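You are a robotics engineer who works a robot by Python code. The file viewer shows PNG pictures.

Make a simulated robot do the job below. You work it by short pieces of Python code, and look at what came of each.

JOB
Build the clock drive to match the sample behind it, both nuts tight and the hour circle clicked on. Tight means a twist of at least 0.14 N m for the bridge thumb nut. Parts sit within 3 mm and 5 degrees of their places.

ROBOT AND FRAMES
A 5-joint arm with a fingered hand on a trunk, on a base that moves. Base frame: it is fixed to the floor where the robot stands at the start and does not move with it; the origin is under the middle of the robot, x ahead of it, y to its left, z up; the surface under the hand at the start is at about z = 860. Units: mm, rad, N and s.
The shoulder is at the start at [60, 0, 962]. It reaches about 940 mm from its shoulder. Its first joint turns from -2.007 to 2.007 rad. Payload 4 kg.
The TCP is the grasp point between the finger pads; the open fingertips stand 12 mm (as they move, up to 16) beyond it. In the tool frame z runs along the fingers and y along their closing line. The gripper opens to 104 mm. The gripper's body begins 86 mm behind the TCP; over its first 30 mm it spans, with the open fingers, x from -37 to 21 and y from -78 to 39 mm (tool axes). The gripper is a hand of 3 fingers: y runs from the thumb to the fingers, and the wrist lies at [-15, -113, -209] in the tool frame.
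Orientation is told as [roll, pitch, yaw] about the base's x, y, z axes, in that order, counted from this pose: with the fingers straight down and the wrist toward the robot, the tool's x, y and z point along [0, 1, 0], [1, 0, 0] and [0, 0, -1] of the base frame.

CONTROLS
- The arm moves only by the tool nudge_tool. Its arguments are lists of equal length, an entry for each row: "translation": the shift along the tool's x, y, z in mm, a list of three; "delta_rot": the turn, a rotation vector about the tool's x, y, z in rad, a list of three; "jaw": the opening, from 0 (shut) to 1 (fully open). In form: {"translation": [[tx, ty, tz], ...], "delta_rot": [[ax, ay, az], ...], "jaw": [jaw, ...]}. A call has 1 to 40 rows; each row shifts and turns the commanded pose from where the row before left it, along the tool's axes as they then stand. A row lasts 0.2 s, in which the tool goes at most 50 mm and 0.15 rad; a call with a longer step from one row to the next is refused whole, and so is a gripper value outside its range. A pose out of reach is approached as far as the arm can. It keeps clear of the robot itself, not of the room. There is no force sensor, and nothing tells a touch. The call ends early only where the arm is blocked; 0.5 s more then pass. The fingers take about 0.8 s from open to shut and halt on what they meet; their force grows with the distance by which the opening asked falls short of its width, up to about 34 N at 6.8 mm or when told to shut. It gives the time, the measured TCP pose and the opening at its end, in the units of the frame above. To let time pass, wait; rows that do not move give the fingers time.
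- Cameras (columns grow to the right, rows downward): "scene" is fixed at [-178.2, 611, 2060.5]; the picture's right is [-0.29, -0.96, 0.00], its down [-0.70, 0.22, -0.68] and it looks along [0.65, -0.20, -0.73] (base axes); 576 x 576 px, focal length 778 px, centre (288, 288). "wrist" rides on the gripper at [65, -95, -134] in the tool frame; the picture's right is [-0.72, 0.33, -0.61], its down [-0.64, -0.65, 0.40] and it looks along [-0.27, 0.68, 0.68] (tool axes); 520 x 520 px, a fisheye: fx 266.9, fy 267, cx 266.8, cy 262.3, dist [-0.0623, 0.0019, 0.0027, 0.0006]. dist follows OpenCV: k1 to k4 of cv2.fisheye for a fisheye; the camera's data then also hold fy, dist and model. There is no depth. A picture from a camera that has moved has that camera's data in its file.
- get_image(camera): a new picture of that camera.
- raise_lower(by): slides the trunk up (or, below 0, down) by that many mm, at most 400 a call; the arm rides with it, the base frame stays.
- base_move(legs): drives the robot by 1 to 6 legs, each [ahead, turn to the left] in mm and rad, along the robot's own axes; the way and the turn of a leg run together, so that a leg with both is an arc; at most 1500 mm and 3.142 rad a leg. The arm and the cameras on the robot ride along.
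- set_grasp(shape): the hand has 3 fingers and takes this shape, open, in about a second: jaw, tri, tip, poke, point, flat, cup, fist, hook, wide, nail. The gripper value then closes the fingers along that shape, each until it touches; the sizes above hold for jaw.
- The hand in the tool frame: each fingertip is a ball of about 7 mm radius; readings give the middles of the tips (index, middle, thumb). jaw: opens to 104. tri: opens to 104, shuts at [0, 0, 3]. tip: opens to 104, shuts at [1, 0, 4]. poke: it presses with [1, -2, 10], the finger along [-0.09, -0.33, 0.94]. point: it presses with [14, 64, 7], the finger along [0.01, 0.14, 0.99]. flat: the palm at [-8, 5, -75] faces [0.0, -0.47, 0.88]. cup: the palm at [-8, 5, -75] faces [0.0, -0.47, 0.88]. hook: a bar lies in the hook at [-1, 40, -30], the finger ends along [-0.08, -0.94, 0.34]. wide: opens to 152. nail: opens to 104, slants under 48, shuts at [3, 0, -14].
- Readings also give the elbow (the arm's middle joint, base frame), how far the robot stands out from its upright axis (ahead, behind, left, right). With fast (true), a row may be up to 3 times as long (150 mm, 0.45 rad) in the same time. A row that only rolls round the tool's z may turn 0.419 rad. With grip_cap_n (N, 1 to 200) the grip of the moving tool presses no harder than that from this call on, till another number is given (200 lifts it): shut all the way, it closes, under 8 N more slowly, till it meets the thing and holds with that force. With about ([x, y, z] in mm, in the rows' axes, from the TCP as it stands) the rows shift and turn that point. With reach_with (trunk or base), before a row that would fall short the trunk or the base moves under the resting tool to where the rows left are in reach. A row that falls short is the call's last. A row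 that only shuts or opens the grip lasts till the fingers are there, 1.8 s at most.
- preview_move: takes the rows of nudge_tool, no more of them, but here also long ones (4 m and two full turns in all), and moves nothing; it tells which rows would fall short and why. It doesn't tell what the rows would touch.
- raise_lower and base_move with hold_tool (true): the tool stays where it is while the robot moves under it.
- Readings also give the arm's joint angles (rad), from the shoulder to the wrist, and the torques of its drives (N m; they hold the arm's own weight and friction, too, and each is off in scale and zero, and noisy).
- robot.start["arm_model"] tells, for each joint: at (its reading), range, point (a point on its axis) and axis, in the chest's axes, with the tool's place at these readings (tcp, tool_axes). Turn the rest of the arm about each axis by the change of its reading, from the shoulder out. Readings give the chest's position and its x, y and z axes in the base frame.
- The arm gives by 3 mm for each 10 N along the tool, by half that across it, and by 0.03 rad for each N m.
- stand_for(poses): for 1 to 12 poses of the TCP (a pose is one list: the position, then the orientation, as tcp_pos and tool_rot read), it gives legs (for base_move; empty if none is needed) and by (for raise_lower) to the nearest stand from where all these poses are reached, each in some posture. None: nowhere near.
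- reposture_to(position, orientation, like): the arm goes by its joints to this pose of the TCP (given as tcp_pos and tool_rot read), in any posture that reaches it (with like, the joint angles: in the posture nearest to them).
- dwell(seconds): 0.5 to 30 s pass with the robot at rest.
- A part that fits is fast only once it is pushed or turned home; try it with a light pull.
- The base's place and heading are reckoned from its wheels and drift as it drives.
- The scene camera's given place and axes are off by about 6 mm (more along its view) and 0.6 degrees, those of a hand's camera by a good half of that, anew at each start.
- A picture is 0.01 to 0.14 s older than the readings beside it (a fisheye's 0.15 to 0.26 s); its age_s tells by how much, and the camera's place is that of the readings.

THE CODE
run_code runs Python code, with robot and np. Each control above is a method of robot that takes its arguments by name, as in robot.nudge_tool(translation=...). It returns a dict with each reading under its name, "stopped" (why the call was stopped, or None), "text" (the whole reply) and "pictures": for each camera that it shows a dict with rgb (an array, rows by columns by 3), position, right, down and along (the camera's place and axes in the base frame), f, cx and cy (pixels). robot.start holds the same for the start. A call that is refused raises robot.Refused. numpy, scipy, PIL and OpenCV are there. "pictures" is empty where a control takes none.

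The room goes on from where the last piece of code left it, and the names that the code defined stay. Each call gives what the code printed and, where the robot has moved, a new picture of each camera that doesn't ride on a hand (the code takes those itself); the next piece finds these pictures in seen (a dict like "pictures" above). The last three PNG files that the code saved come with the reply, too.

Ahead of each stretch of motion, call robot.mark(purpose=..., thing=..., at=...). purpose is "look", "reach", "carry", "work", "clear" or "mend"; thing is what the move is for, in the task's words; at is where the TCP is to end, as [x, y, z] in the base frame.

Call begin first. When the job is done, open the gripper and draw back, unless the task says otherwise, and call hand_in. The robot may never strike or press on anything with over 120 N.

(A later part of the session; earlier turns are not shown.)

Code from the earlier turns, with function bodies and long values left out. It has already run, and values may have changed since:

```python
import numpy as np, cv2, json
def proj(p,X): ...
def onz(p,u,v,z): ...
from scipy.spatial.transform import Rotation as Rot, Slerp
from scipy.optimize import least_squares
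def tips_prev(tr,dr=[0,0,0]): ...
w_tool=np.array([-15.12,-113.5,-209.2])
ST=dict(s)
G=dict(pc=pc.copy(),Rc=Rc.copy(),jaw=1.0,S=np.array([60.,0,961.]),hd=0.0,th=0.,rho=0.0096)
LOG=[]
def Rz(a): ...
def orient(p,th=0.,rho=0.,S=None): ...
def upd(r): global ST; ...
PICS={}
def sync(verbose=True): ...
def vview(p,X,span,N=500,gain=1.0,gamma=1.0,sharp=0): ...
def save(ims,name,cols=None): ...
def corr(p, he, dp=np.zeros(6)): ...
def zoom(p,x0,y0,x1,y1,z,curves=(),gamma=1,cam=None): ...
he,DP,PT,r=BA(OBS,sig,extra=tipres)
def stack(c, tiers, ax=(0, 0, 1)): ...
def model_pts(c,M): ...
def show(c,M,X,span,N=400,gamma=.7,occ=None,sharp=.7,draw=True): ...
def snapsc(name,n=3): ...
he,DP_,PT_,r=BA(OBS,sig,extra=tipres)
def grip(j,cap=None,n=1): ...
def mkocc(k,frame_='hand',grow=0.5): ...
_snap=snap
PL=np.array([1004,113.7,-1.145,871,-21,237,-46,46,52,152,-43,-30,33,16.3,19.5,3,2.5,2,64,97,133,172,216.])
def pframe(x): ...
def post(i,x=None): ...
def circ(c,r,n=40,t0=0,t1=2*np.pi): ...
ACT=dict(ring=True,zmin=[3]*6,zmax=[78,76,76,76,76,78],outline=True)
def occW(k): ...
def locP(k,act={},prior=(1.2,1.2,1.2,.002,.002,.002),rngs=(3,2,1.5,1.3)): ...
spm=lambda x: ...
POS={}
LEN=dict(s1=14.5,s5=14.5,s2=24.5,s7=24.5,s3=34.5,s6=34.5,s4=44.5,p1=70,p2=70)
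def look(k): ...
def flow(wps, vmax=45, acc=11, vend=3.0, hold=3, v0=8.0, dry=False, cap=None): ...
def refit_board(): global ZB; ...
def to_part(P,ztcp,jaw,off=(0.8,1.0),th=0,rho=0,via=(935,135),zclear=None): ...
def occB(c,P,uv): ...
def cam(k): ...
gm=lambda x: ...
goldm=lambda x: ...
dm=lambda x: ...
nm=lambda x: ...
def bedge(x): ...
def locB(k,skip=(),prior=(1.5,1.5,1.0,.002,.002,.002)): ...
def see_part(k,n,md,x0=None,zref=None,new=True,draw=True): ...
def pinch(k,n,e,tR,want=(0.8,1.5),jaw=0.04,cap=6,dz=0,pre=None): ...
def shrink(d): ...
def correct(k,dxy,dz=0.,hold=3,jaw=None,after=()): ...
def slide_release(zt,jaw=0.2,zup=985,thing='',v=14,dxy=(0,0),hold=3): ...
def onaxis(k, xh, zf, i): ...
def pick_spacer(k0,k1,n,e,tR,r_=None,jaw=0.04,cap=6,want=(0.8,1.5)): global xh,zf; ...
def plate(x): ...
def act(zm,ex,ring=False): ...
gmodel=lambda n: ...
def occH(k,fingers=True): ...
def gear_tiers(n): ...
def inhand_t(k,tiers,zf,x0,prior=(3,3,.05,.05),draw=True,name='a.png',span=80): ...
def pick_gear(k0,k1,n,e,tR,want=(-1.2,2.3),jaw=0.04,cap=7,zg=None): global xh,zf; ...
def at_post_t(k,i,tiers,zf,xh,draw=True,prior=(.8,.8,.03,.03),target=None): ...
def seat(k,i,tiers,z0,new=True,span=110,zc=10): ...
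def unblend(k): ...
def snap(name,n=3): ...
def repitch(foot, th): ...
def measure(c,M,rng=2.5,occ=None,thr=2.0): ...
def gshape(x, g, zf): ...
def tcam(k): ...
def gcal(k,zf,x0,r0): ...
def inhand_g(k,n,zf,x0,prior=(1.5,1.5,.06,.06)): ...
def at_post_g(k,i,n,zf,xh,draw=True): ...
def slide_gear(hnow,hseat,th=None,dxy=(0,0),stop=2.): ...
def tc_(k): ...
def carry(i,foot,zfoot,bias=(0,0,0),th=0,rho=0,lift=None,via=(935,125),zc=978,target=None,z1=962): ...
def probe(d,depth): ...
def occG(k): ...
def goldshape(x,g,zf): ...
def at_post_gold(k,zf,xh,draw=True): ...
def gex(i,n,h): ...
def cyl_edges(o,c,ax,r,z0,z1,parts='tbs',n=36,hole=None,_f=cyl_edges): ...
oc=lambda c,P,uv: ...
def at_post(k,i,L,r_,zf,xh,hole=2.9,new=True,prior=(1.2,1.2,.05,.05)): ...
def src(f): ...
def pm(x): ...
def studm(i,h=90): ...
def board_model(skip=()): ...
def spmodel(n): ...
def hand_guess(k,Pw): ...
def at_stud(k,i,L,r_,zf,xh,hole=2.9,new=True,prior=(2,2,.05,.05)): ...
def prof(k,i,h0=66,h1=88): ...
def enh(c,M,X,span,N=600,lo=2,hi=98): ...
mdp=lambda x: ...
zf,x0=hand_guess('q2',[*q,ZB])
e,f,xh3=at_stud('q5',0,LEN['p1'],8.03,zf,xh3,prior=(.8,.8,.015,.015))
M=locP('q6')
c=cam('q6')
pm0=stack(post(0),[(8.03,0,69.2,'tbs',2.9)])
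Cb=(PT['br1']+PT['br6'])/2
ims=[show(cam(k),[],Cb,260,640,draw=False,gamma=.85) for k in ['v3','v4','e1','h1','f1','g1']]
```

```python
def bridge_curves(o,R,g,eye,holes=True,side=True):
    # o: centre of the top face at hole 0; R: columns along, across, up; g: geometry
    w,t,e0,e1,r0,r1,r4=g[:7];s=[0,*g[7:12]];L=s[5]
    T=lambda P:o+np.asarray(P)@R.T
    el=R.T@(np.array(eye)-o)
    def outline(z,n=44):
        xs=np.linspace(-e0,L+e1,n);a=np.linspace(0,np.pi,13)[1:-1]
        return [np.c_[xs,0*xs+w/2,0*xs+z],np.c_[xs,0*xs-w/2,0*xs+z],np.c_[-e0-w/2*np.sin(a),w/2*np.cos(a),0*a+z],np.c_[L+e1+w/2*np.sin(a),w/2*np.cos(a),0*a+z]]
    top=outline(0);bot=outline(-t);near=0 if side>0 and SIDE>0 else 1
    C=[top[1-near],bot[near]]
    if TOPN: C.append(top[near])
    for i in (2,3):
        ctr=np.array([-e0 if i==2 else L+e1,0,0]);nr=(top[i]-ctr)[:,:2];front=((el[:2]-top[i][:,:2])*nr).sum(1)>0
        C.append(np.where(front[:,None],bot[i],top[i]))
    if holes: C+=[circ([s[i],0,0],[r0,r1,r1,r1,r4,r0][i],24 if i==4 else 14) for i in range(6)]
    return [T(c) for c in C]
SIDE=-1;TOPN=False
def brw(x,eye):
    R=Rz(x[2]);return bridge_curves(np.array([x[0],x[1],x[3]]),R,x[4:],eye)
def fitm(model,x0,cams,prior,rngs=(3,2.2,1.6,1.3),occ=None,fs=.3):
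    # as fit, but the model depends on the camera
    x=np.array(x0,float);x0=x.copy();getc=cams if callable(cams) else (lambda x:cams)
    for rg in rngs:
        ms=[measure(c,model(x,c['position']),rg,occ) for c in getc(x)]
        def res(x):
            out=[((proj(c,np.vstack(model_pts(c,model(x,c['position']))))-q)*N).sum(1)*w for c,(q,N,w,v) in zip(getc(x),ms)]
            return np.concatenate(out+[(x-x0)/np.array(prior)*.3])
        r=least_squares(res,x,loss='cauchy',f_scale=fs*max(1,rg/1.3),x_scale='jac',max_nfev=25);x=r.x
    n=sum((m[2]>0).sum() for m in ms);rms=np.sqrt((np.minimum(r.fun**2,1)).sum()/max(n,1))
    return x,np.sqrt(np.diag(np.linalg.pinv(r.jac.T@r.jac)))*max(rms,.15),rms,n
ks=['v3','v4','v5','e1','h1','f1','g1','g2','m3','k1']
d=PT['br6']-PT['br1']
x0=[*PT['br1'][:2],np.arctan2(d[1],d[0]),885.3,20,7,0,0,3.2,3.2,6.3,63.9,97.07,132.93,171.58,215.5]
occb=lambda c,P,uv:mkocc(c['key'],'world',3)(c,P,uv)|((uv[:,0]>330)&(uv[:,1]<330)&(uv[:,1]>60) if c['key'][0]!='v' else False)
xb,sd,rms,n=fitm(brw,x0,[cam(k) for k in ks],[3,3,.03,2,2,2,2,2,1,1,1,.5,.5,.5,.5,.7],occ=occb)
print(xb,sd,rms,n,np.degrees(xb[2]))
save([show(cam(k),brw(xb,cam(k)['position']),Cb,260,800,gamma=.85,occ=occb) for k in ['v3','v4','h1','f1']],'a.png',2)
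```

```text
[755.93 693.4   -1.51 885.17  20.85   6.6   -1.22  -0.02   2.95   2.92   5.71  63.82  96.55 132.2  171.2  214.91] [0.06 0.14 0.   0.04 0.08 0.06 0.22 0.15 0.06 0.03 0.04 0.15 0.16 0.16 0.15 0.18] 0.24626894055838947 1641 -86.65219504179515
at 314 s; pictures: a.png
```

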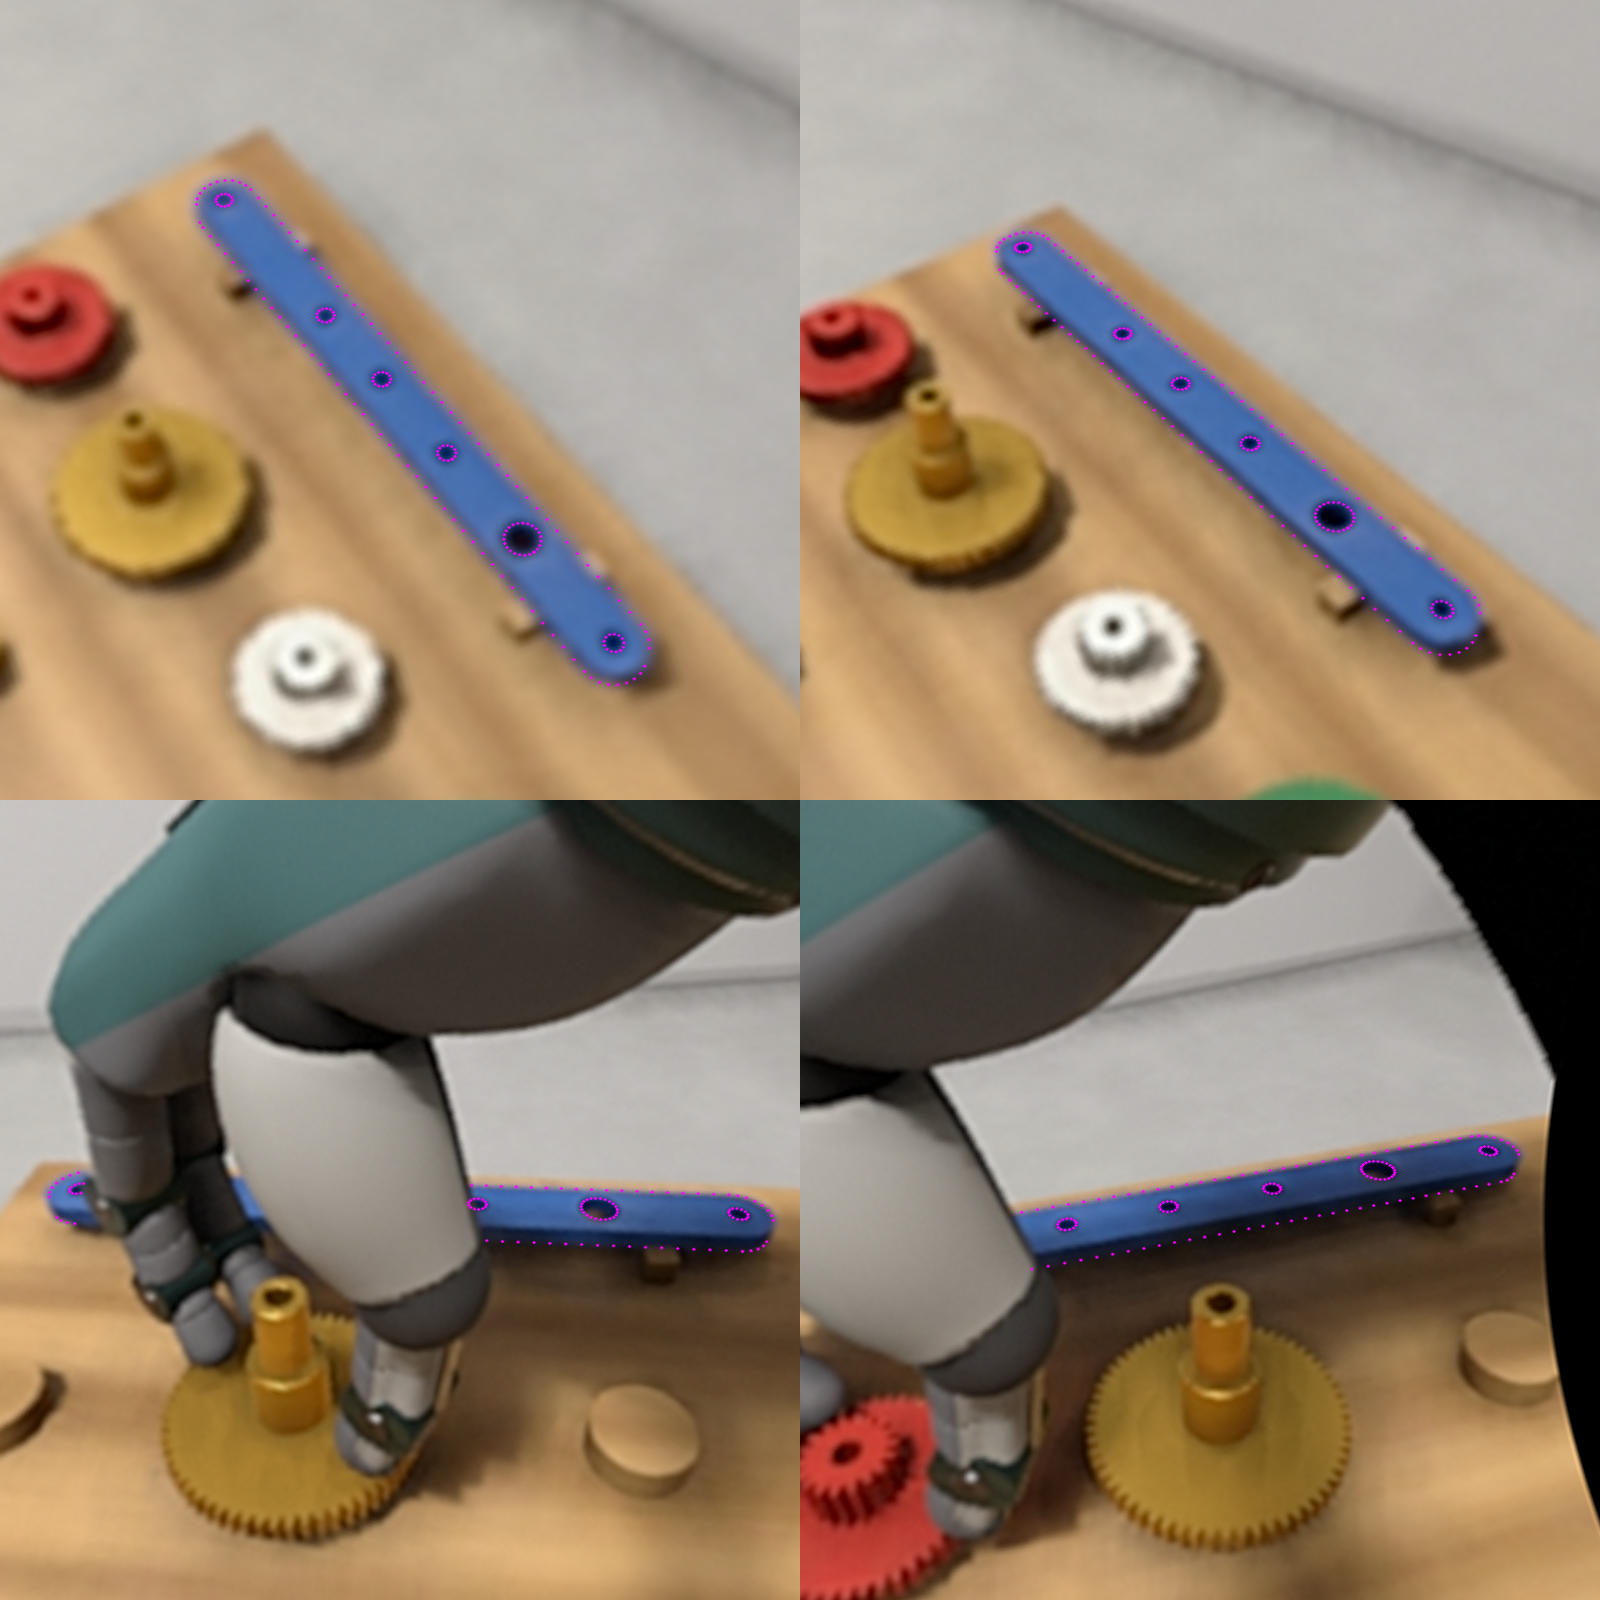

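```python
print([ (l['time_s'],l['robot x, y, heading'],l['stands out']) for l in LOG[:14] if 'stands out' in l])
print(robot.start['stands out'],list(PICS.keys())[:12])
snapsc('sc2')
st=robot.start['pictures']
save([cv2.resize(st['scene']['rgb'],(800,800),interpolation=cv2.INTER_CUBIC),cv2.resize(st['wrist']['rgb'],(800,800),interpolation=cv2.INTER_CUBIC)],'a.png')
save([cv2.resize(PICS[k]['rgb'],(650,650),interpolation=cv2.INTER_CUBIC) for k in ['v1','v2','v3','j1','k1','p3_']],'b.png',3)
```

```text
[(3.0, [-0.2, 3.0, 0.003], [612.0, 286.0, 326.0, 326.0]), (5.3, [-0.2, 3.0, 0.003], [612.0, 286.0, 326.0, 326.0]), (6.9, [149.4, 3.4, -0.002], [612.0, 286.0, 326.0, 326.0]), (9.2, [239.4, 29.5, 0.305], [612.0, 286.0, 326.0, 326.0]), (10.8, [239.3, 29.5, 0.305], [609.0, 286.0, 326.0, 326.0]), (13.6, [239.3, 29.5, 0.305], [610.0, 286.0, 326.0, 326.0]), (15.2, [239.3, 29.5, 0.305], [598.0, 286.0, 326.0, 326.0]), (15.8, [239.3, 29.5, 0.305], [599.0, 286.0, 326.0, 326.0]), (17.3, [239.3, 29.5, 0.305], [542.0, 286.0, 326.0, 326.0]), (18.4, [239.3, 29.5, 0.305], [542.0, 286.0, 326.0, 326.0]), (19.5, [239.3, 29.5, 0.305], [532.0, 286.0, 326.0, 326.0]), (22.0, [239.3, 29.5, 0.305], [684.0, 286.0, 326.0, 326.0]), (23.9, [239.3, 29.5, 0.305], [800.0, 286.0, 326.0, 326.0]), (25.4, [239.3, 29.5, 0.305], [805.0, 286.0, 326.0, 326.0])]
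[650.0, 286.0, 326.0, 392.0] ['v1', 'v2', 'v3', 'v0', 'sc', 'v4', 'v5', 'm1', 'sc3', 'm2', 'sc4', 'm3']
at 314 s; pictures: a.png, b.png
```

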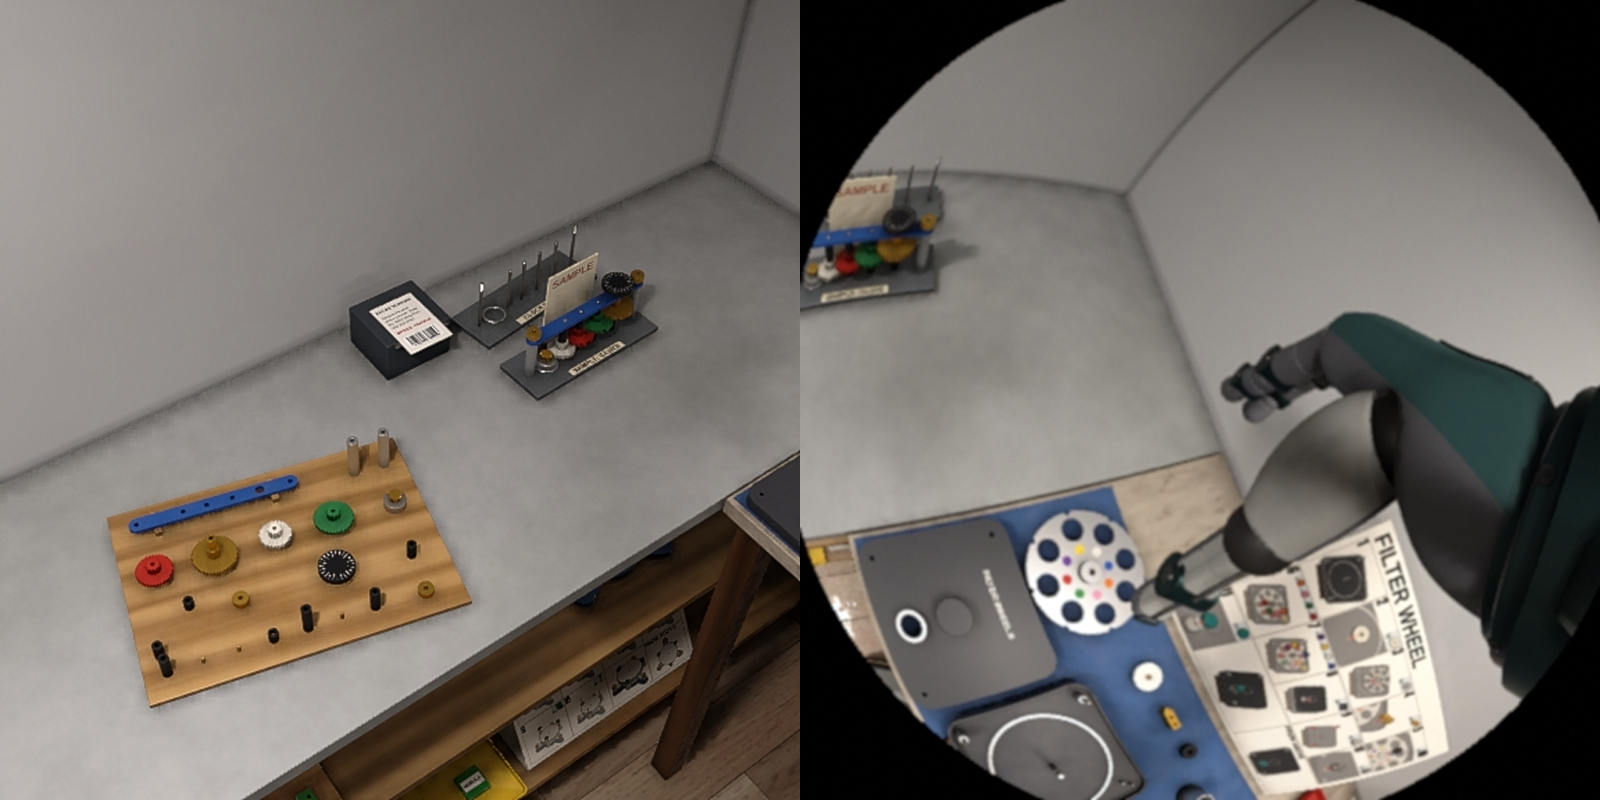

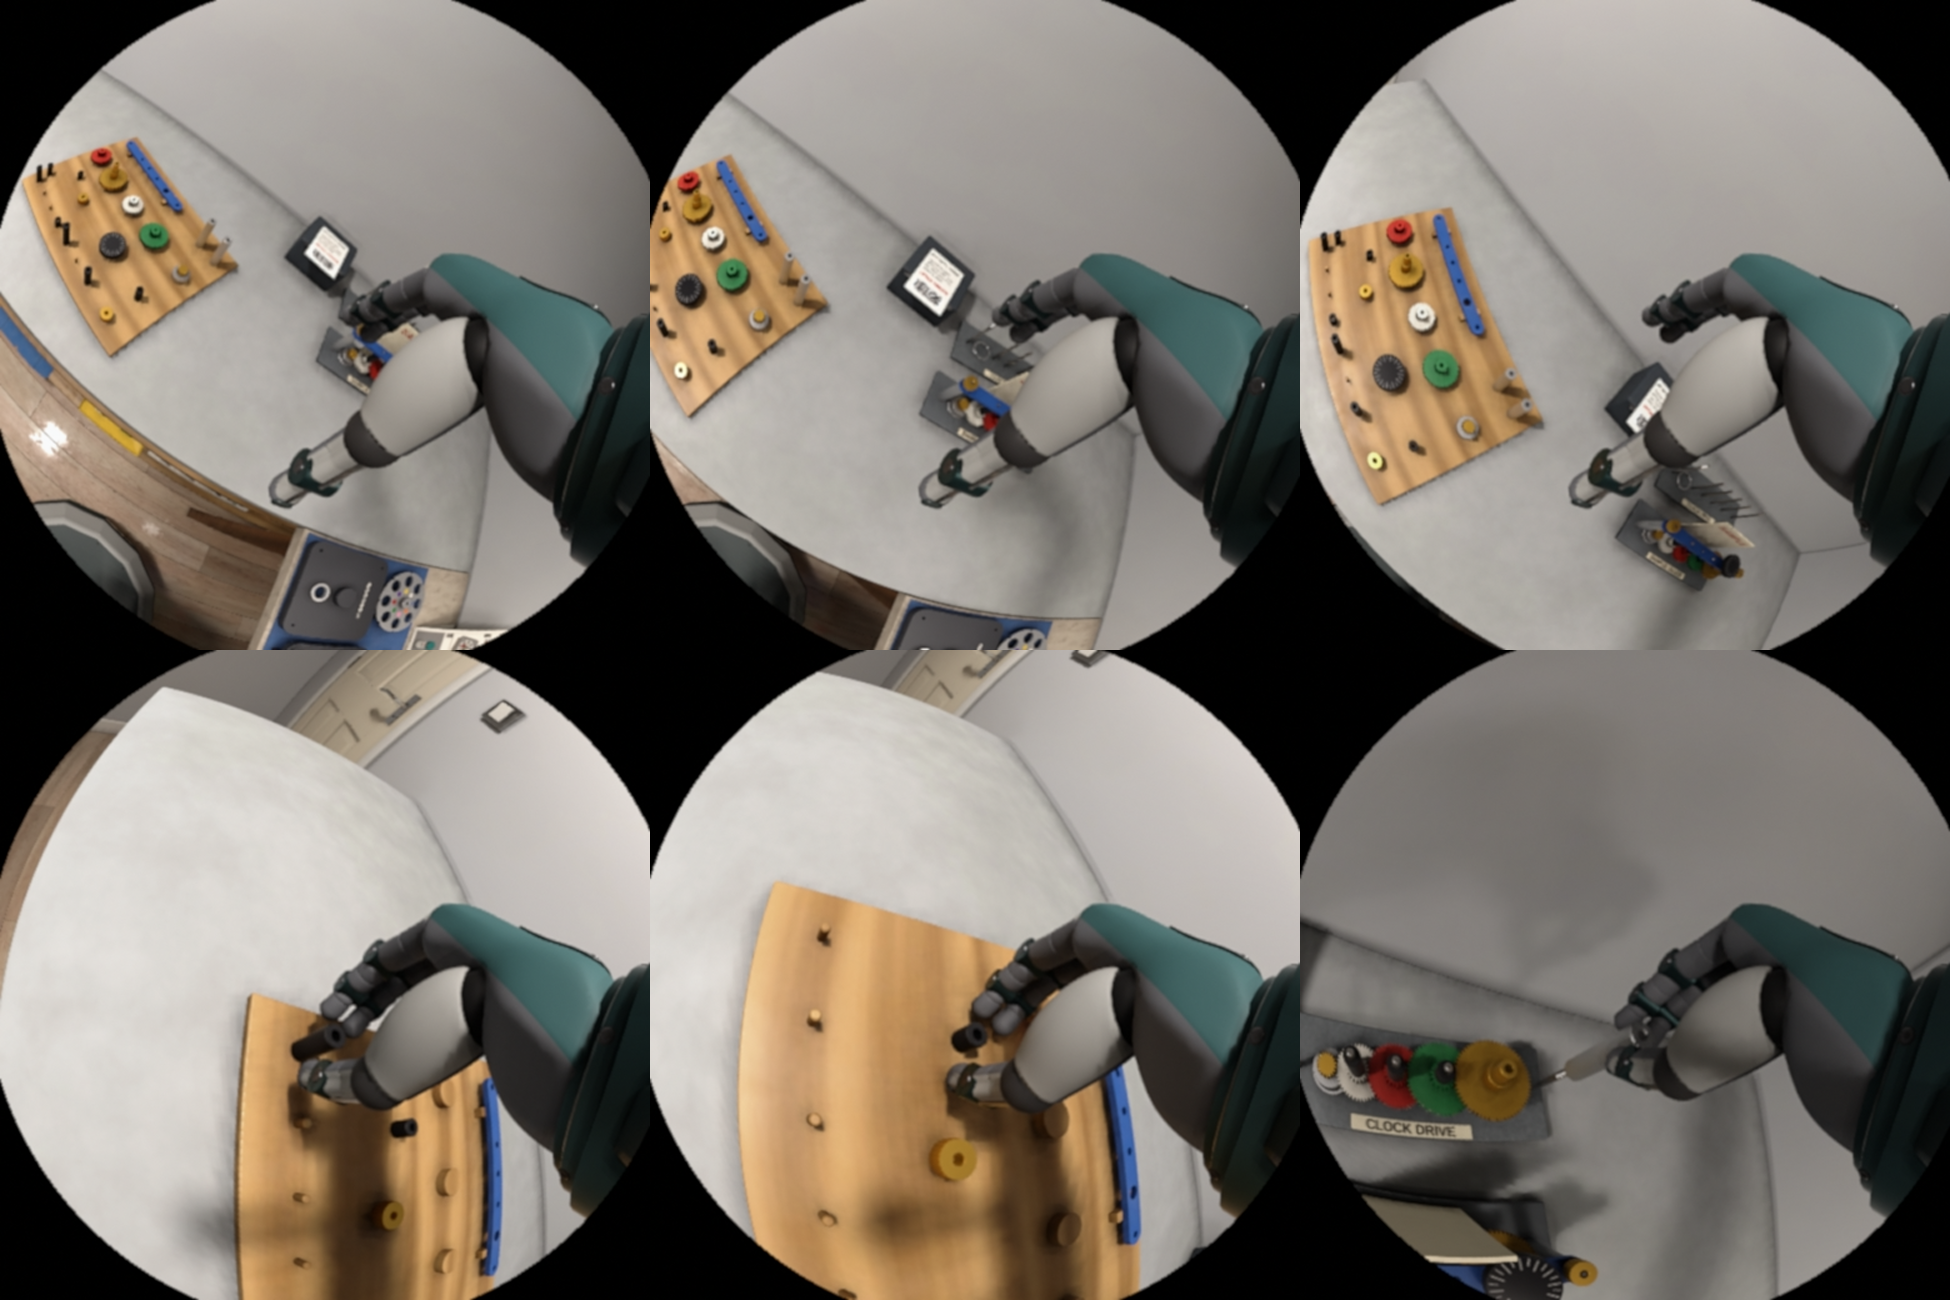

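```python
nn=np.array([0.956,0.293]);tt=np.array([-0.293,0.956])
NT=lambda P:np.round([np.array(P)[:2]@nn,np.array(P)[:2]@tt],0)
c=cam('j1');print('counter left front corner',NT(onz(c,130,30,860)),'back',NT(onz(c,333,122,860)))
sc=cam('sc');print('leg foot',NT(onz(sc,475,558,0)),'side table corner',NT(onz(sc,521,360,860)),NT(onz(sc,575,405,860)))
s2=cam('sc2')
B=np.array([239.3,29.5]);hd=0.305
cur=[circ([*B,z],r,80) for z,r in ((0,296),(300,296))]
im=zoom(s2,376,300,576,576,4,curves=cur,gamma=.6)
im2=zoom(cam('v1'),0,330,260,520,4,gamma=.6)
save([im],'a.png');save([im2],'b.png')
```

```text
counter left front corner [ 530. 1024.] back [1125. 1039.]
leg foot [ 476. -299.] side table corner [ 523. -260.] [ 392. -267.]
at 314 s; pictures: a.png, b.png
```

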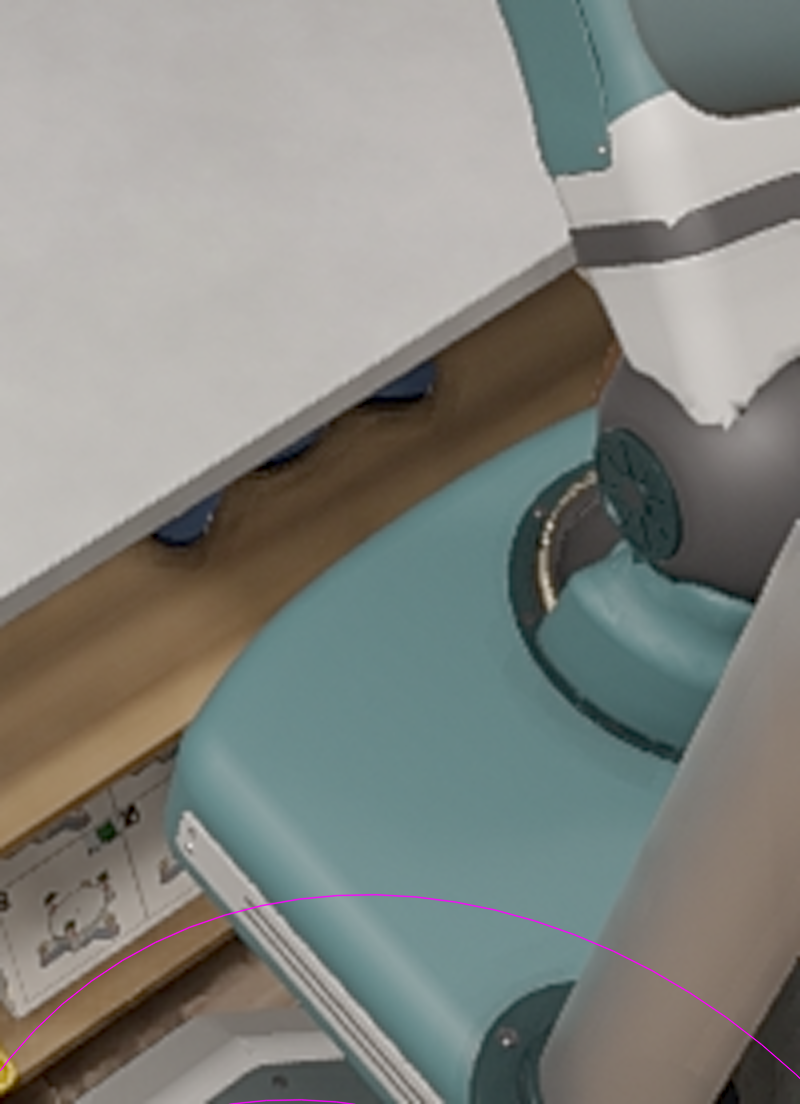

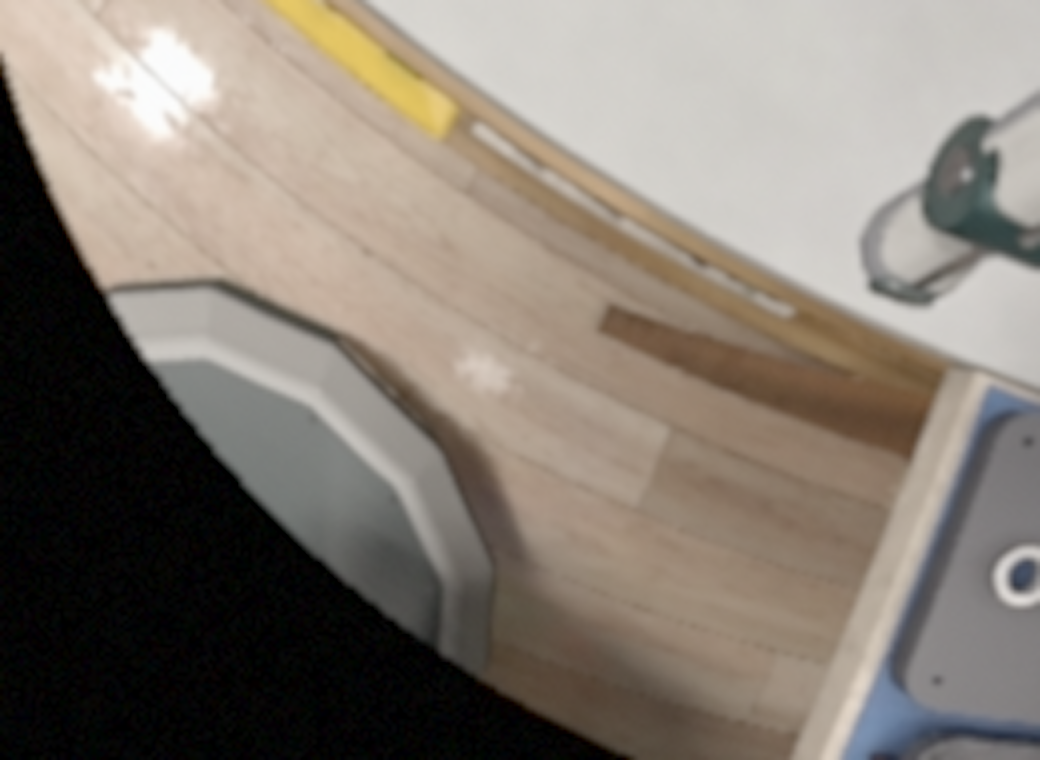

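```python
C=np.array(ST['chest axes']).T;cp=np.array(ST['chest position'])
def toch(P): return np.round((C.T@(np.array(P)-cp)),0)
pix=[(590,410),(500,450),(400,510),(300,590),(230,670),(185,740),(168,810),(172,860),(250,960),(370,1100)]
for z in (1010,980):
    print(z,[toch(onz(s2,376+u/4,300+v/4,z))[:2].tolist() for u,v in pix])
print('ring',[toch(onz(s2,376+u/4,300+v/4,z)) for z in (1010,1036) for u,v in [(510,560),(600,720)]])
print(PICS['v0'].keys())
c0=cam('v0')
print('table edge',[NT(onz(c0,(u-800)*.65,v*.65,860)) for u,v in [(850,537),(862,600),(885,665),(915,725)]])
print('v1',[NT(onz(cam('v1'),u/4,330+v/4,860)) for u,v in [(948,372),(880,540),(795,755)]])
```

```text
1010 [[156.0, -48.0], [162.0, -4.0], [165.0, 49.0], [160.0, 106.0], [149.0, 152.0], [136.0, 186.0], [118.0, 210.0], [103.0, 221.0], [58.0, 224.0], [-3.0, 224.0]]
980 [[167.0, -68.0], [174.0, -23.0], [176.0, 31.0], [171.0, 90.0], [160.0, 137.0], [147.0, 172.0], [128.0, 196.0], [112.0, 209.0], [66.0, 211.0], [3.0, 211.0]]
ring [array([ 124.,   30., -126.]), array([  55.,   52., -126.]), array([ 115.,   46., -100.]), array([  48.,   67., -100.])]
dict_keys(['position', 'right', 'down', 'along', 'f', 'cx', 'cy', 'fy', 'dist', 'model', 'age_s', 'rgb'])
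table edge [array([ 521., -273.]), array([ 452., -266.]), array([ 377., -262.]), array([ 301., -261.])]
v1 [array([ 516., -250.]), array([ 412., -249.]), array([ 265., -253.])]
at 314 s; pictures: none, as the robot has not moved
```

```python
def aim(P,az,eps=0.,off=(0,0,0),S=None,x0=(0,.5)):
    # TCP pose whose closing line has azimuth az and elevation eps, with tool point off at P
    def pose(x):
        p=np.array(P,float)
        for i in range(4): R=orient(p,x[0],x[1],S);p=np.array(P)-R@np.array(off,float)
        return p,R
    def res(x):
        y=pose(x)[1][:,1];return [np.arctan2(y[1],y[0])-az,np.arcsin(y[2])-eps]
    x=least_squares(res,x0,xtol=1e-12).x;p,R=pose(x);return p,x[0],x[1],R
def wdist(p,R,S=None): return np.linalg.norm(p+R@w_tool-(G['S'] if S is None else S))
SG=107.
ub=np.array([np.cos(xb[2]),np.sin(xb[2]),0]);Gb=np.array([xb[0],xb[1],xb[3]-3.3])+ub*SG*214.9/215.9
Gp=post(0)+pframe(PL)[1]*SG+[0,0,73]
for dt in (0,14,28):
    S=G['S']+np.r_[tt*dt,0];p,th,rho,R=aim(Gp,PL[2]+np.pi/2,0,(1,0,4),S,x0=(0,-.5));print('place dt',dt,p,th,rho,'tau',np.degrees(np.arcsin(R[2,0])),'wd',wdist(p,R,S))
    # pick stand with the same th, rho
    def res(z):
        S2=np.r_[nn*z[0]+tt*z[1],1135.1];p2,th2,rho2,R2=aim(Gb,xb[2]+np.pi/2,0,(1,0,4),S2,x0=(th,rho));return [(rho2-rho)*1000,z[0]-300]
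    z=least_squares(res,[300,870]).x;S2=np.r_[nn*z[0]+tt*z[1],1135.1];p2,th2,rho2,R2=aim(Gb,xb[2]+np.pi/2,0,(1,0,4),S2,x0=(th,rho));print('   pick shoulder n,t',z,'wd',wdist(p2,R2,S2))
c=cam('j1');print('left wall foot',NT(onz(c,85,58,0)),NT(onz(c,40,120,0)),NT(onz(c,15,190,0)))
save([zoom(c,0,0,260,260,3,gamma=.7)],'a.png')
```

```text
place dt 0 [1046.88   17.76  950.9 ] 0.09164683406458975 -0.5924583327654823 tau -22.05286622156562 wd 617.9813896408497
   pick shoulder n,t [300.   855.34] wd 663.9569984779298
place dt 14 [1046.85   17.82  950.89] 0.09928928696927804 -0.6147147418435109 tau -23.018823101854917 wd 621.0063878114263
   pick shoulder n,t [300.  873.8] wd 674.4862355363856
place dt 28 [1046.82   17.89  950.87] 0.10727224841323996 -0.6368645494777269 tau -23.996573378638466 wd 624.1873794155422
   pick shoulder n,t [300.   892.58] wd 685.3947425937763
left wall foot [  28. 2686.] [  62. 1742.] [ 132. 1223.]
at 314 s; pictures: a.png
```

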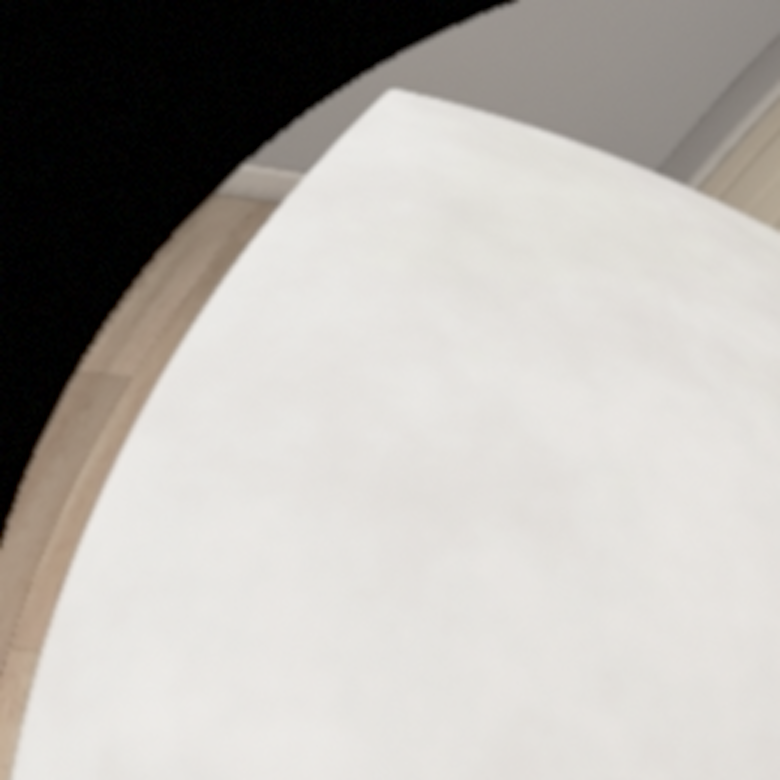

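```python
def drive(pose,legs):
    x,y,h=pose
    for a,t in legs:
        if abs(t)<1e-9: x+=a*np.cos(h);y+=a*np.sin(h)
        else: r=a/t;x+=r*(np.sin(h+t)-np.sin(h));y-=r*(np.cos(h+t)-np.cos(h));h+=t
    return np.array([x,y,h])
HOME=np.array([239.3+.5,29.4,0.3035])
hN=np.arctan2(nn[1],nn[0]);turn=hN-np.pi/2-HOME[2]
mk=lambda z:[[-108,-0.35],[-183,turn+0.35],[-z[0],0],[210,1.40],[z[1],0]]
def res(z):
    e=drive(HOME,mk(z));s=e[:2]+60*np.array([np.cos(e[2]),np.sin(e[2])]);return [s@nn-298,s@tt-868]
z=least_squares(res,[900,80]).x;LEGS=mk(z);print(LEGS,[NT(drive(HOME,LEGS[:i])).tolist() for i in range(6)])
TH_B,RHO_B=0.097,-0.608
tv=np.array([720.,390,1075])
robot.mark(purpose='reach',thing='bridge',at=[*Gb])
p0=G['pc']
flow([[p0[0]-12,p0[1]+25,1020,0.01,-0.06,G['jaw']+.05],[860,260,1065,TH_B*.6,RHO_B*.6,.5],[*tv,TH_B,RHO_B,.7]],vend=8,hold=0)
r=upd(robot.set_grasp(shape='tip'));print(r['text']);G['jaw']=1.0
look('t0')
save([cv2.resize(PICS['t0']['rgb'],(900,900),interpolation=cv2.INTER_CUBIC)],'a.png')
```

```text
[[-108, -0.35], [-183, np.float64(-1.2269003359379531)], [np.float64(-923.8059515756255), 0], [210, 1.4], [np.float64(82.49981392417736), 0]] [[238.0, -42.0], [132.0, -24.0], [33.0, 116.0], [33.0, 1040.0], [158.0, 892.0], [239.0, 878.0]]
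t 316.6 tcp [718.0, 389.5, 1076.5] err [-2.  -0.5  1.5] rot err [ 2.  1. -3.] w 71.6 chest z 1135.9 tq [0.57, -15.87, -0.39, -6.13, -0.11, -1.01, -0.09]
time_s: 317.5
tcp_pos: [717.6, 389.5, 1076.7]
tool_rot: [-0.395, -0.002, 1.17]
gripper_width: 95.2
shape: tip
fingertips: [[1.1, 55.6, 3.2], [-8.3, -4.0, -42.1], [0.2, -58.8, 2.6]]
joint angles: [-0.396, 0.202, 0.0, 2.018, 0.0, 0.178, -0.604]
joint torques: [0.85, -15.28, -0.33, -6.46, -0.1, -0.83, -0.04]
elbow: [379.6, 113.8, 1461.5]
trunk travel left (down, up): [-650.0, 340.0]
robot x, y, heading: [239.3, 29.5, 0.305]
stands out: [611.0, 286.0, 326.0, 326.0]
chest position: [240.0, 29.3, 1135.9]
chest axes: [[0.9543, 0.2989, 0.0], [-0.2989, 0.9543, -0.0001], [0.0, 0.0001, 1.0]]
at 318 s; pictures: scene, a.png
```

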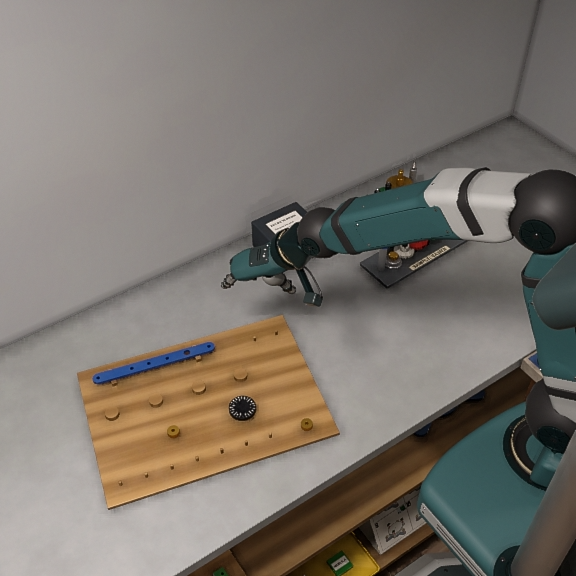

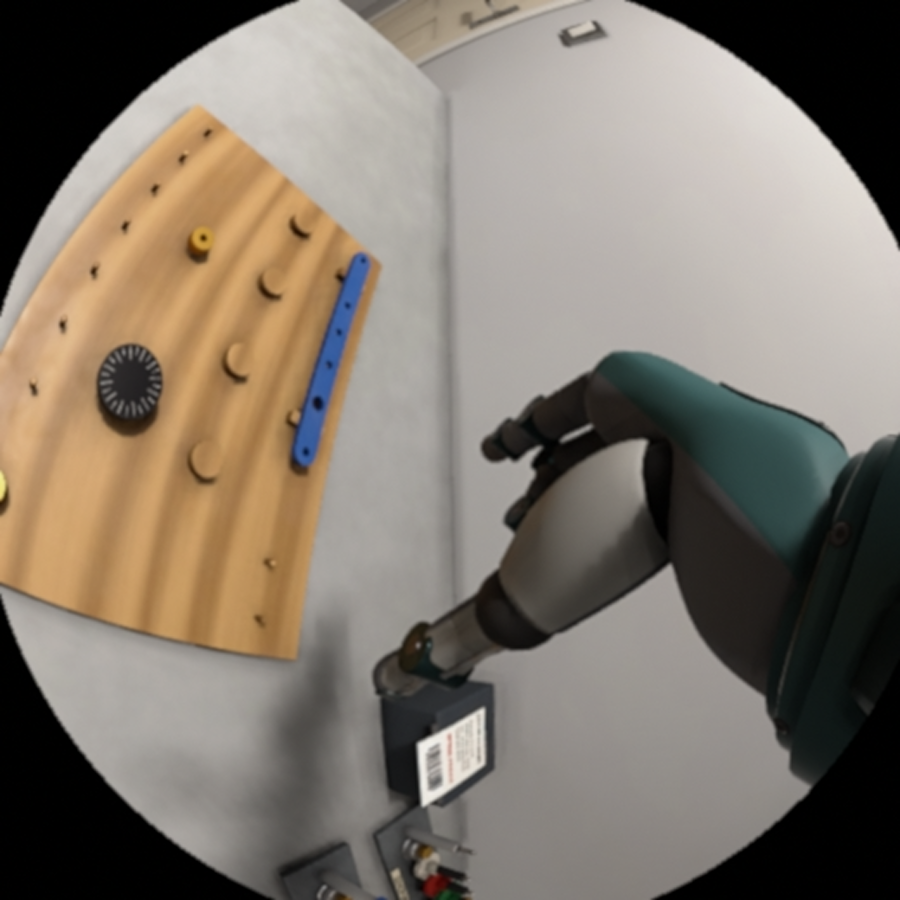

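```python
robot.mark(purpose='reach',thing='bridge',at=[*Gb])
r=upd(robot.base_move(legs=[[float(a),float(b)] for a,b in LEGS[:4]]));print(r['text'])
print('expected',drive(HOME,LEGS[:4]))
sync()
look('t1')
save([cv2.resize(PICS['t1']['rgb'],(800,800),interpolation=cv2.INTER_CUBIC)],'a.png')
```

```text
time_s: 329.8
tcp_pos: [473.6, 1130.2, 1077.2]
tool_rot: [-0.395, -0.002, 0.969]
gripper_width: 93.5
shape: tip
fingertips: [[0.5, 58.1, 1.2], [-9.1, -3.0, -46.4], [0.2, -58.8, 2.6]]
joint angles: [-0.396, 0.202, 0.0, 2.019, 0.0, 0.178, -0.604]
joint torques: [0.84, -15.87, -0.3, -6.41, -0.08, -0.83, -0.02]
elbow: [89.7, 931.7, 1461.9]
trunk travel left (down, up): [-649.0, 341.0]
robot x, y, heading: [-66.5, 873.8, 0.104]
stands out: [612.0, 286.0, 326.0, 326.0]
chest position: [-65.3, 872.8, 1136.1]
chest axes: [[0.9949, 0.1008, -0.0001], [-0.1008, 0.9949, -0.0001], [0.0001, 0.0001, 1.0]]
expected [-110.79  899.33    0.13]
sync [ 473.39 1129.98 1077.2 ] S [  -5.61  878.85 1136.09] th,rho 0.0973 -0.6045
at 332 s; pictures: scene, a.png
```

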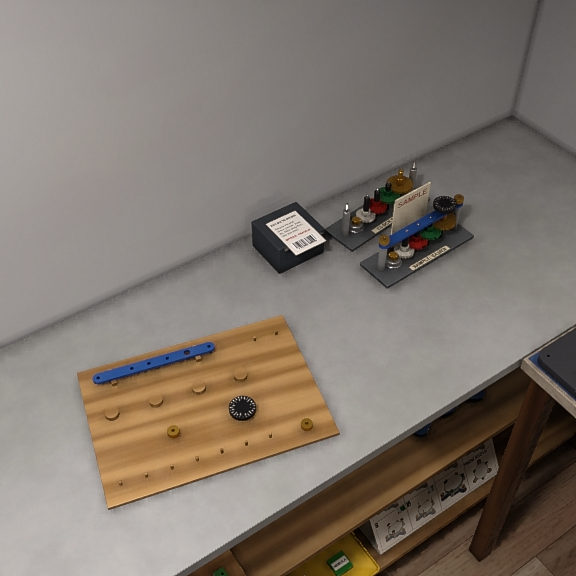

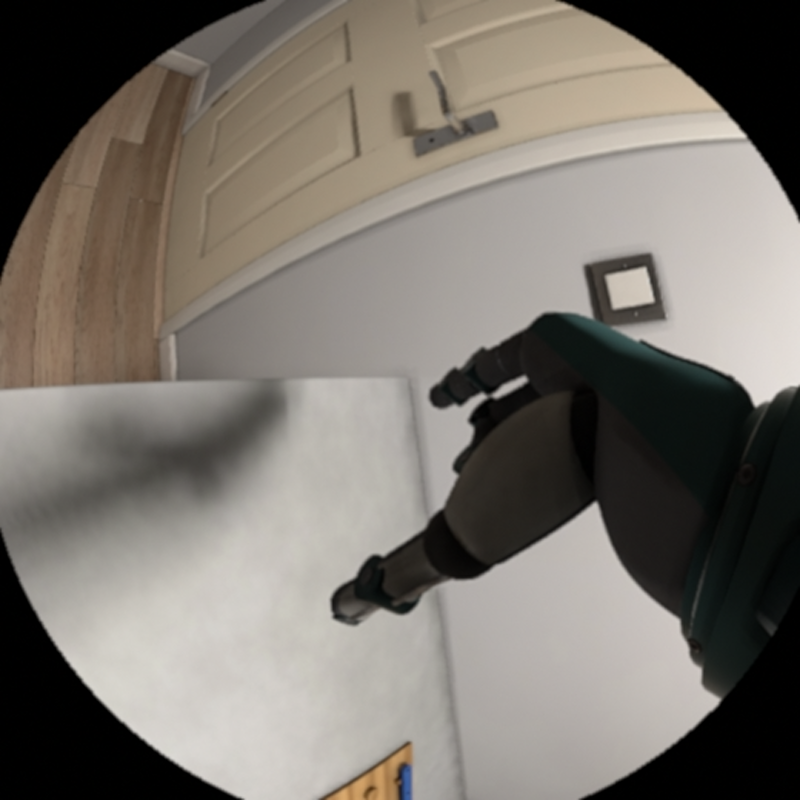

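```python
robot.mark(purpose='reach',thing='bridge',at=[*Gb])
S=G['S']
pol=lambda r,a,z:[S[0]+r*np.cos(np.radians(a)),S[1]+r*np.sin(np.radians(a)),z]
flow([[*pol(620,3,1050),TH_B,RHO_B,.7],[*pol(735,-23.5,965),TH_B,RHO_B,.45]],vend=4)
look('t2');snapsc('sc5');c=cam('t2')
ON={'dial','nut1','nut2'}
save([show(c,board_model()+brw(xb,c['position']),[700,600,880],420,900)],'a.png')
```

```text
t 336.5 tcp [669.2, 587.9, 965.0] err [0.8 2.1 0. ] rot err [ 1. -1. -1.] w 47.3 chest z 1136.1 tq [0.65, -25.13, -0.35, -6.46, -0.08, -0.92, -0.03]
at 337 s; pictures: scene, a.png
```

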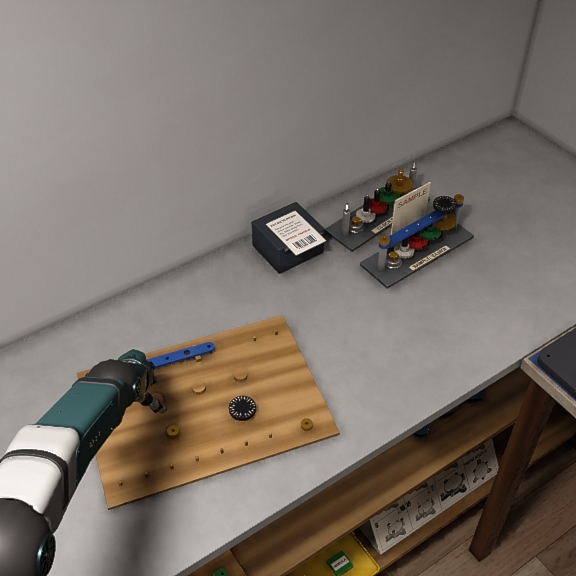

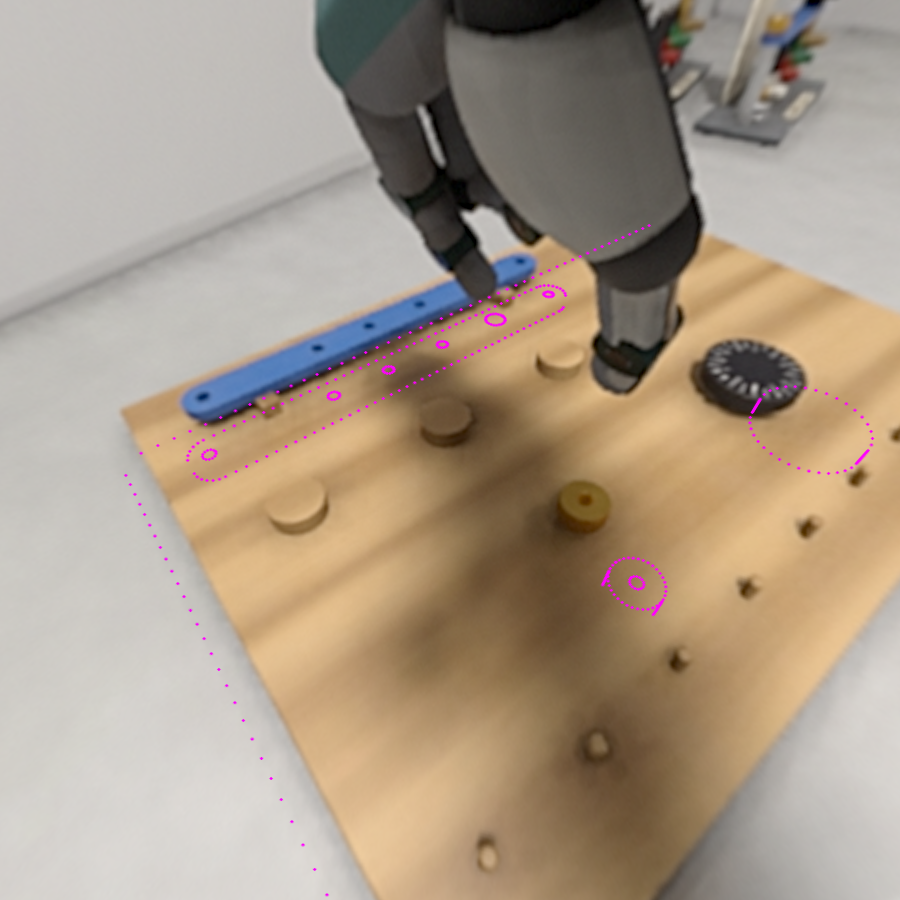

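```python
W={'R':np.eye(3),'t':np.zeros(3)}
def toW(P): return np.asarray(P,float)@W['R'].T+W['t']
def toO(P): return (np.asarray(P,float)-W['t'])@W['R']
def mark(purpose,thing,at): robot.mark(purpose=purpose,thing=thing,at=[round(float(v),1) for v in toO(at)])
def st_apply(s,R,t):
    for k in ('tcp_pos','chest position','elbow'):
        if k in s: s[k]=np.round(R@np.array(s[k])+t,2).tolist()
    if 'tool_rot' in s: s['tool_rot']=Rot.from_matrix(R@Rot.from_euler('xyz',s['tool_rot']).as_matrix()).as_euler('xyz').tolist()
    if 'chest axes' in s: s['chest axes']=(np.array(s['chest axes'])@R.T).tolist()
    if 'robot x, y, heading' in s:
        b=s['robot x, y, heading'];s['robot x, y, heading']=[*(R@[b[0],b[1],0]+t)[:2],b[2]+np.arctan2(R[1,0],R[0,0])]
def upd(r):
    global ST
    ST=dict(r);st_apply(ST,W['R'],W['t']);LOG.append({k:v for k,v in ST.items() if k not in('pictures','text')})
    if r.get('stopped'): print('STOPPED',r['stopped'])
    return r
def pic_apply(p,R,t,full=False):
    p['position']=R@np.array(p['position'],float)+t
    for a in ('right','down','along'): p[a]=R@np.array(p[a],float)
    if full:
        p['raw']=(R@p['raw'][0]+t,R@p['raw'][1]);p['pc']=R@p['pc']+t;p['Rc']=R@p['Rc']
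if '_snap0' not in globals(): _snap0=_snap;_tp0=tips_prev
def _snap(name,n=3):
    p=_snap0(name,n);pic_apply(p,W['R'],W['t']);return p
def tips_prev(tr,dr=[0,0,0]): return toW(_tp0(tr,dr))
def reframe(k,x,piv):
    # x: dx, dy, dyaw about piv
    R=Rz(x[2]);piv=np.array([piv[0],piv[1],0.]);t=piv-R@piv+[x[0],x[1],0]
    W['R']=R@W['R'];W['t']=R@W['t']+t;st_apply(ST,R,t);pic_apply(PICS[k],R,t,True);DP[k]=np.zeros(6)
    G['pc']=R@G['pc']+t;G['Rc']=R@G['Rc'];G['S']=R@G['S']+t;G['hd']+=x[2]
    print('shoulder',G['S'],'n,t',NT(G['S']),'base',ST['robot x, y, heading'],'drift',np.degrees(np.arctan2(W['R'][1,0],W['R'][0,0])))
def moved(k,x,piv):
    p=dict(PICS[k]);R=Rz(x[2]);piv=np.array([piv[0],piv[1],0.]);pic_apply(p,R,piv-R@piv+[x[0],x[1],x[3] if len(x)>3 else 0]);c=corr(p,he,np.r_[0,0,0,(x[4:6] if len(x)>4 else [0,0]),0]);c['key']=k;return c
_sr0=slide_release
def slide_release(zt,jaw=0.2,zup=985,thing='',v=14,dxy=(0,0),hold=3):
    p0=G['pc'].copy();j=G['jaw'];x,y=p0[:2]+dxy
    if zt<p0[2]: flow([[x,y,p0[2]-min(8,(p0[2]-zt)/2),G['th'],G['rho'],j],[x,y,zt,G['th'],G['rho'],j]],vmax=v,v0=4,acc=4,vend=4,hold=0)
    mark('clear',thing,[x,y,zup]);grip(jaw)
    flow([[x,y,zup,G['th'],G['rho'],jaw]],vmax=30,vend=8,hold=hold)
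def hand_spheres(k):
    i,m_,t=[np.array(x) for x in PICS[k]['st']['fingertips']]
    S=[]
    for f in (i,m_):
        if f[2]<-25: S+=[(f,7),(f+[0,12,8],8),(f+[0,24,10],9),(f+[0,32,4],9.5),(f+[0,36,-6],9.5),(f+[0,36,-16],10)]
        else: S+=[(f,6.5),(f+[0,5,-4],7.),(f+[0,11,-7],8.5),(f+[0,17,-16],9.5),(f+[0,22,-30],9.5),(f*[1,.5,0]+[0,28,-50],10)]
    S+=[(t,7.),(t+[0,-1,-6],8.5),(t+[0,-3,-13],8.),(t+[0,-5,-21],8.),(t+[0,-7,-30],8)]
    S+=[(np.array([2,-27+(t[1]+15)*.25,-50.]),14.),(np.array([2,-22,-64.]),17.),(np.array([2,-18,-80.]),16.),(np.array([0,10,-95.]),26.)]
    return S
v=vview(cam('t2'),[700,600,880],420,900)
A=np.array([onz(v,203,397,885.2),onz(v,520,262,885.2),onz(v,585,499,883),onz(v,755,368,887.8)])[:,:2]
Bw=np.array([xb[:2],xb[:2]+ub[:2]*214.9,POS['nut1'],POS['dial']])
piv=G['pc'].copy()
x=least_squares(lambda x:((A-piv[:2])@Rz(x[2])[:2,:2].T+piv[:2]+x[:2]-Bw).ravel(),[0,0,0]);print(x.x,x.fun);x=x.x
occk=lambda c,P,uv:mkocc(c['key'],'world',3)(c,P,uv)
x6,sd,rms,n=fitm(lambda x,eye:board_model()+brw(xb,eye),np.r_[x,0,0,0],lambda x:[moved('t2',x,piv)],[5,5,.02,1.,.002,.002],occ=occk,rngs=(4,3,2,1.3));print(x6,sd,rms,n)
reframe('t2',x6[:3],piv);DP['t2']=np.r_[0,0,x6[3:6],0];c=cam('t2')
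save([show(c,board_model()+brw(xb,c['position']),[700,600,880],420,900,occ=occk)],'a.png')
```

```text
[-39.14  11.21  -0.  ] [ 0.71  1.09  0.46 -0.1  -0.29 -0.41 -0.88 -0.59]
[-37.95   9.62  -0.01  -3.44  -0.    -0.  ] [0.17 0.15 0.   0.23 0.   0.  ] 0.31066818939422397 410
shoulder [ -41.91  892.22 1136.09] n,t [221. 865.] base [np.float64(-102.83497544982485), np.float64(887.5079041626562), np.float64(0.09843197623254357)] drift -0.31902426210378515
at 337 s; pictures: a.png
```

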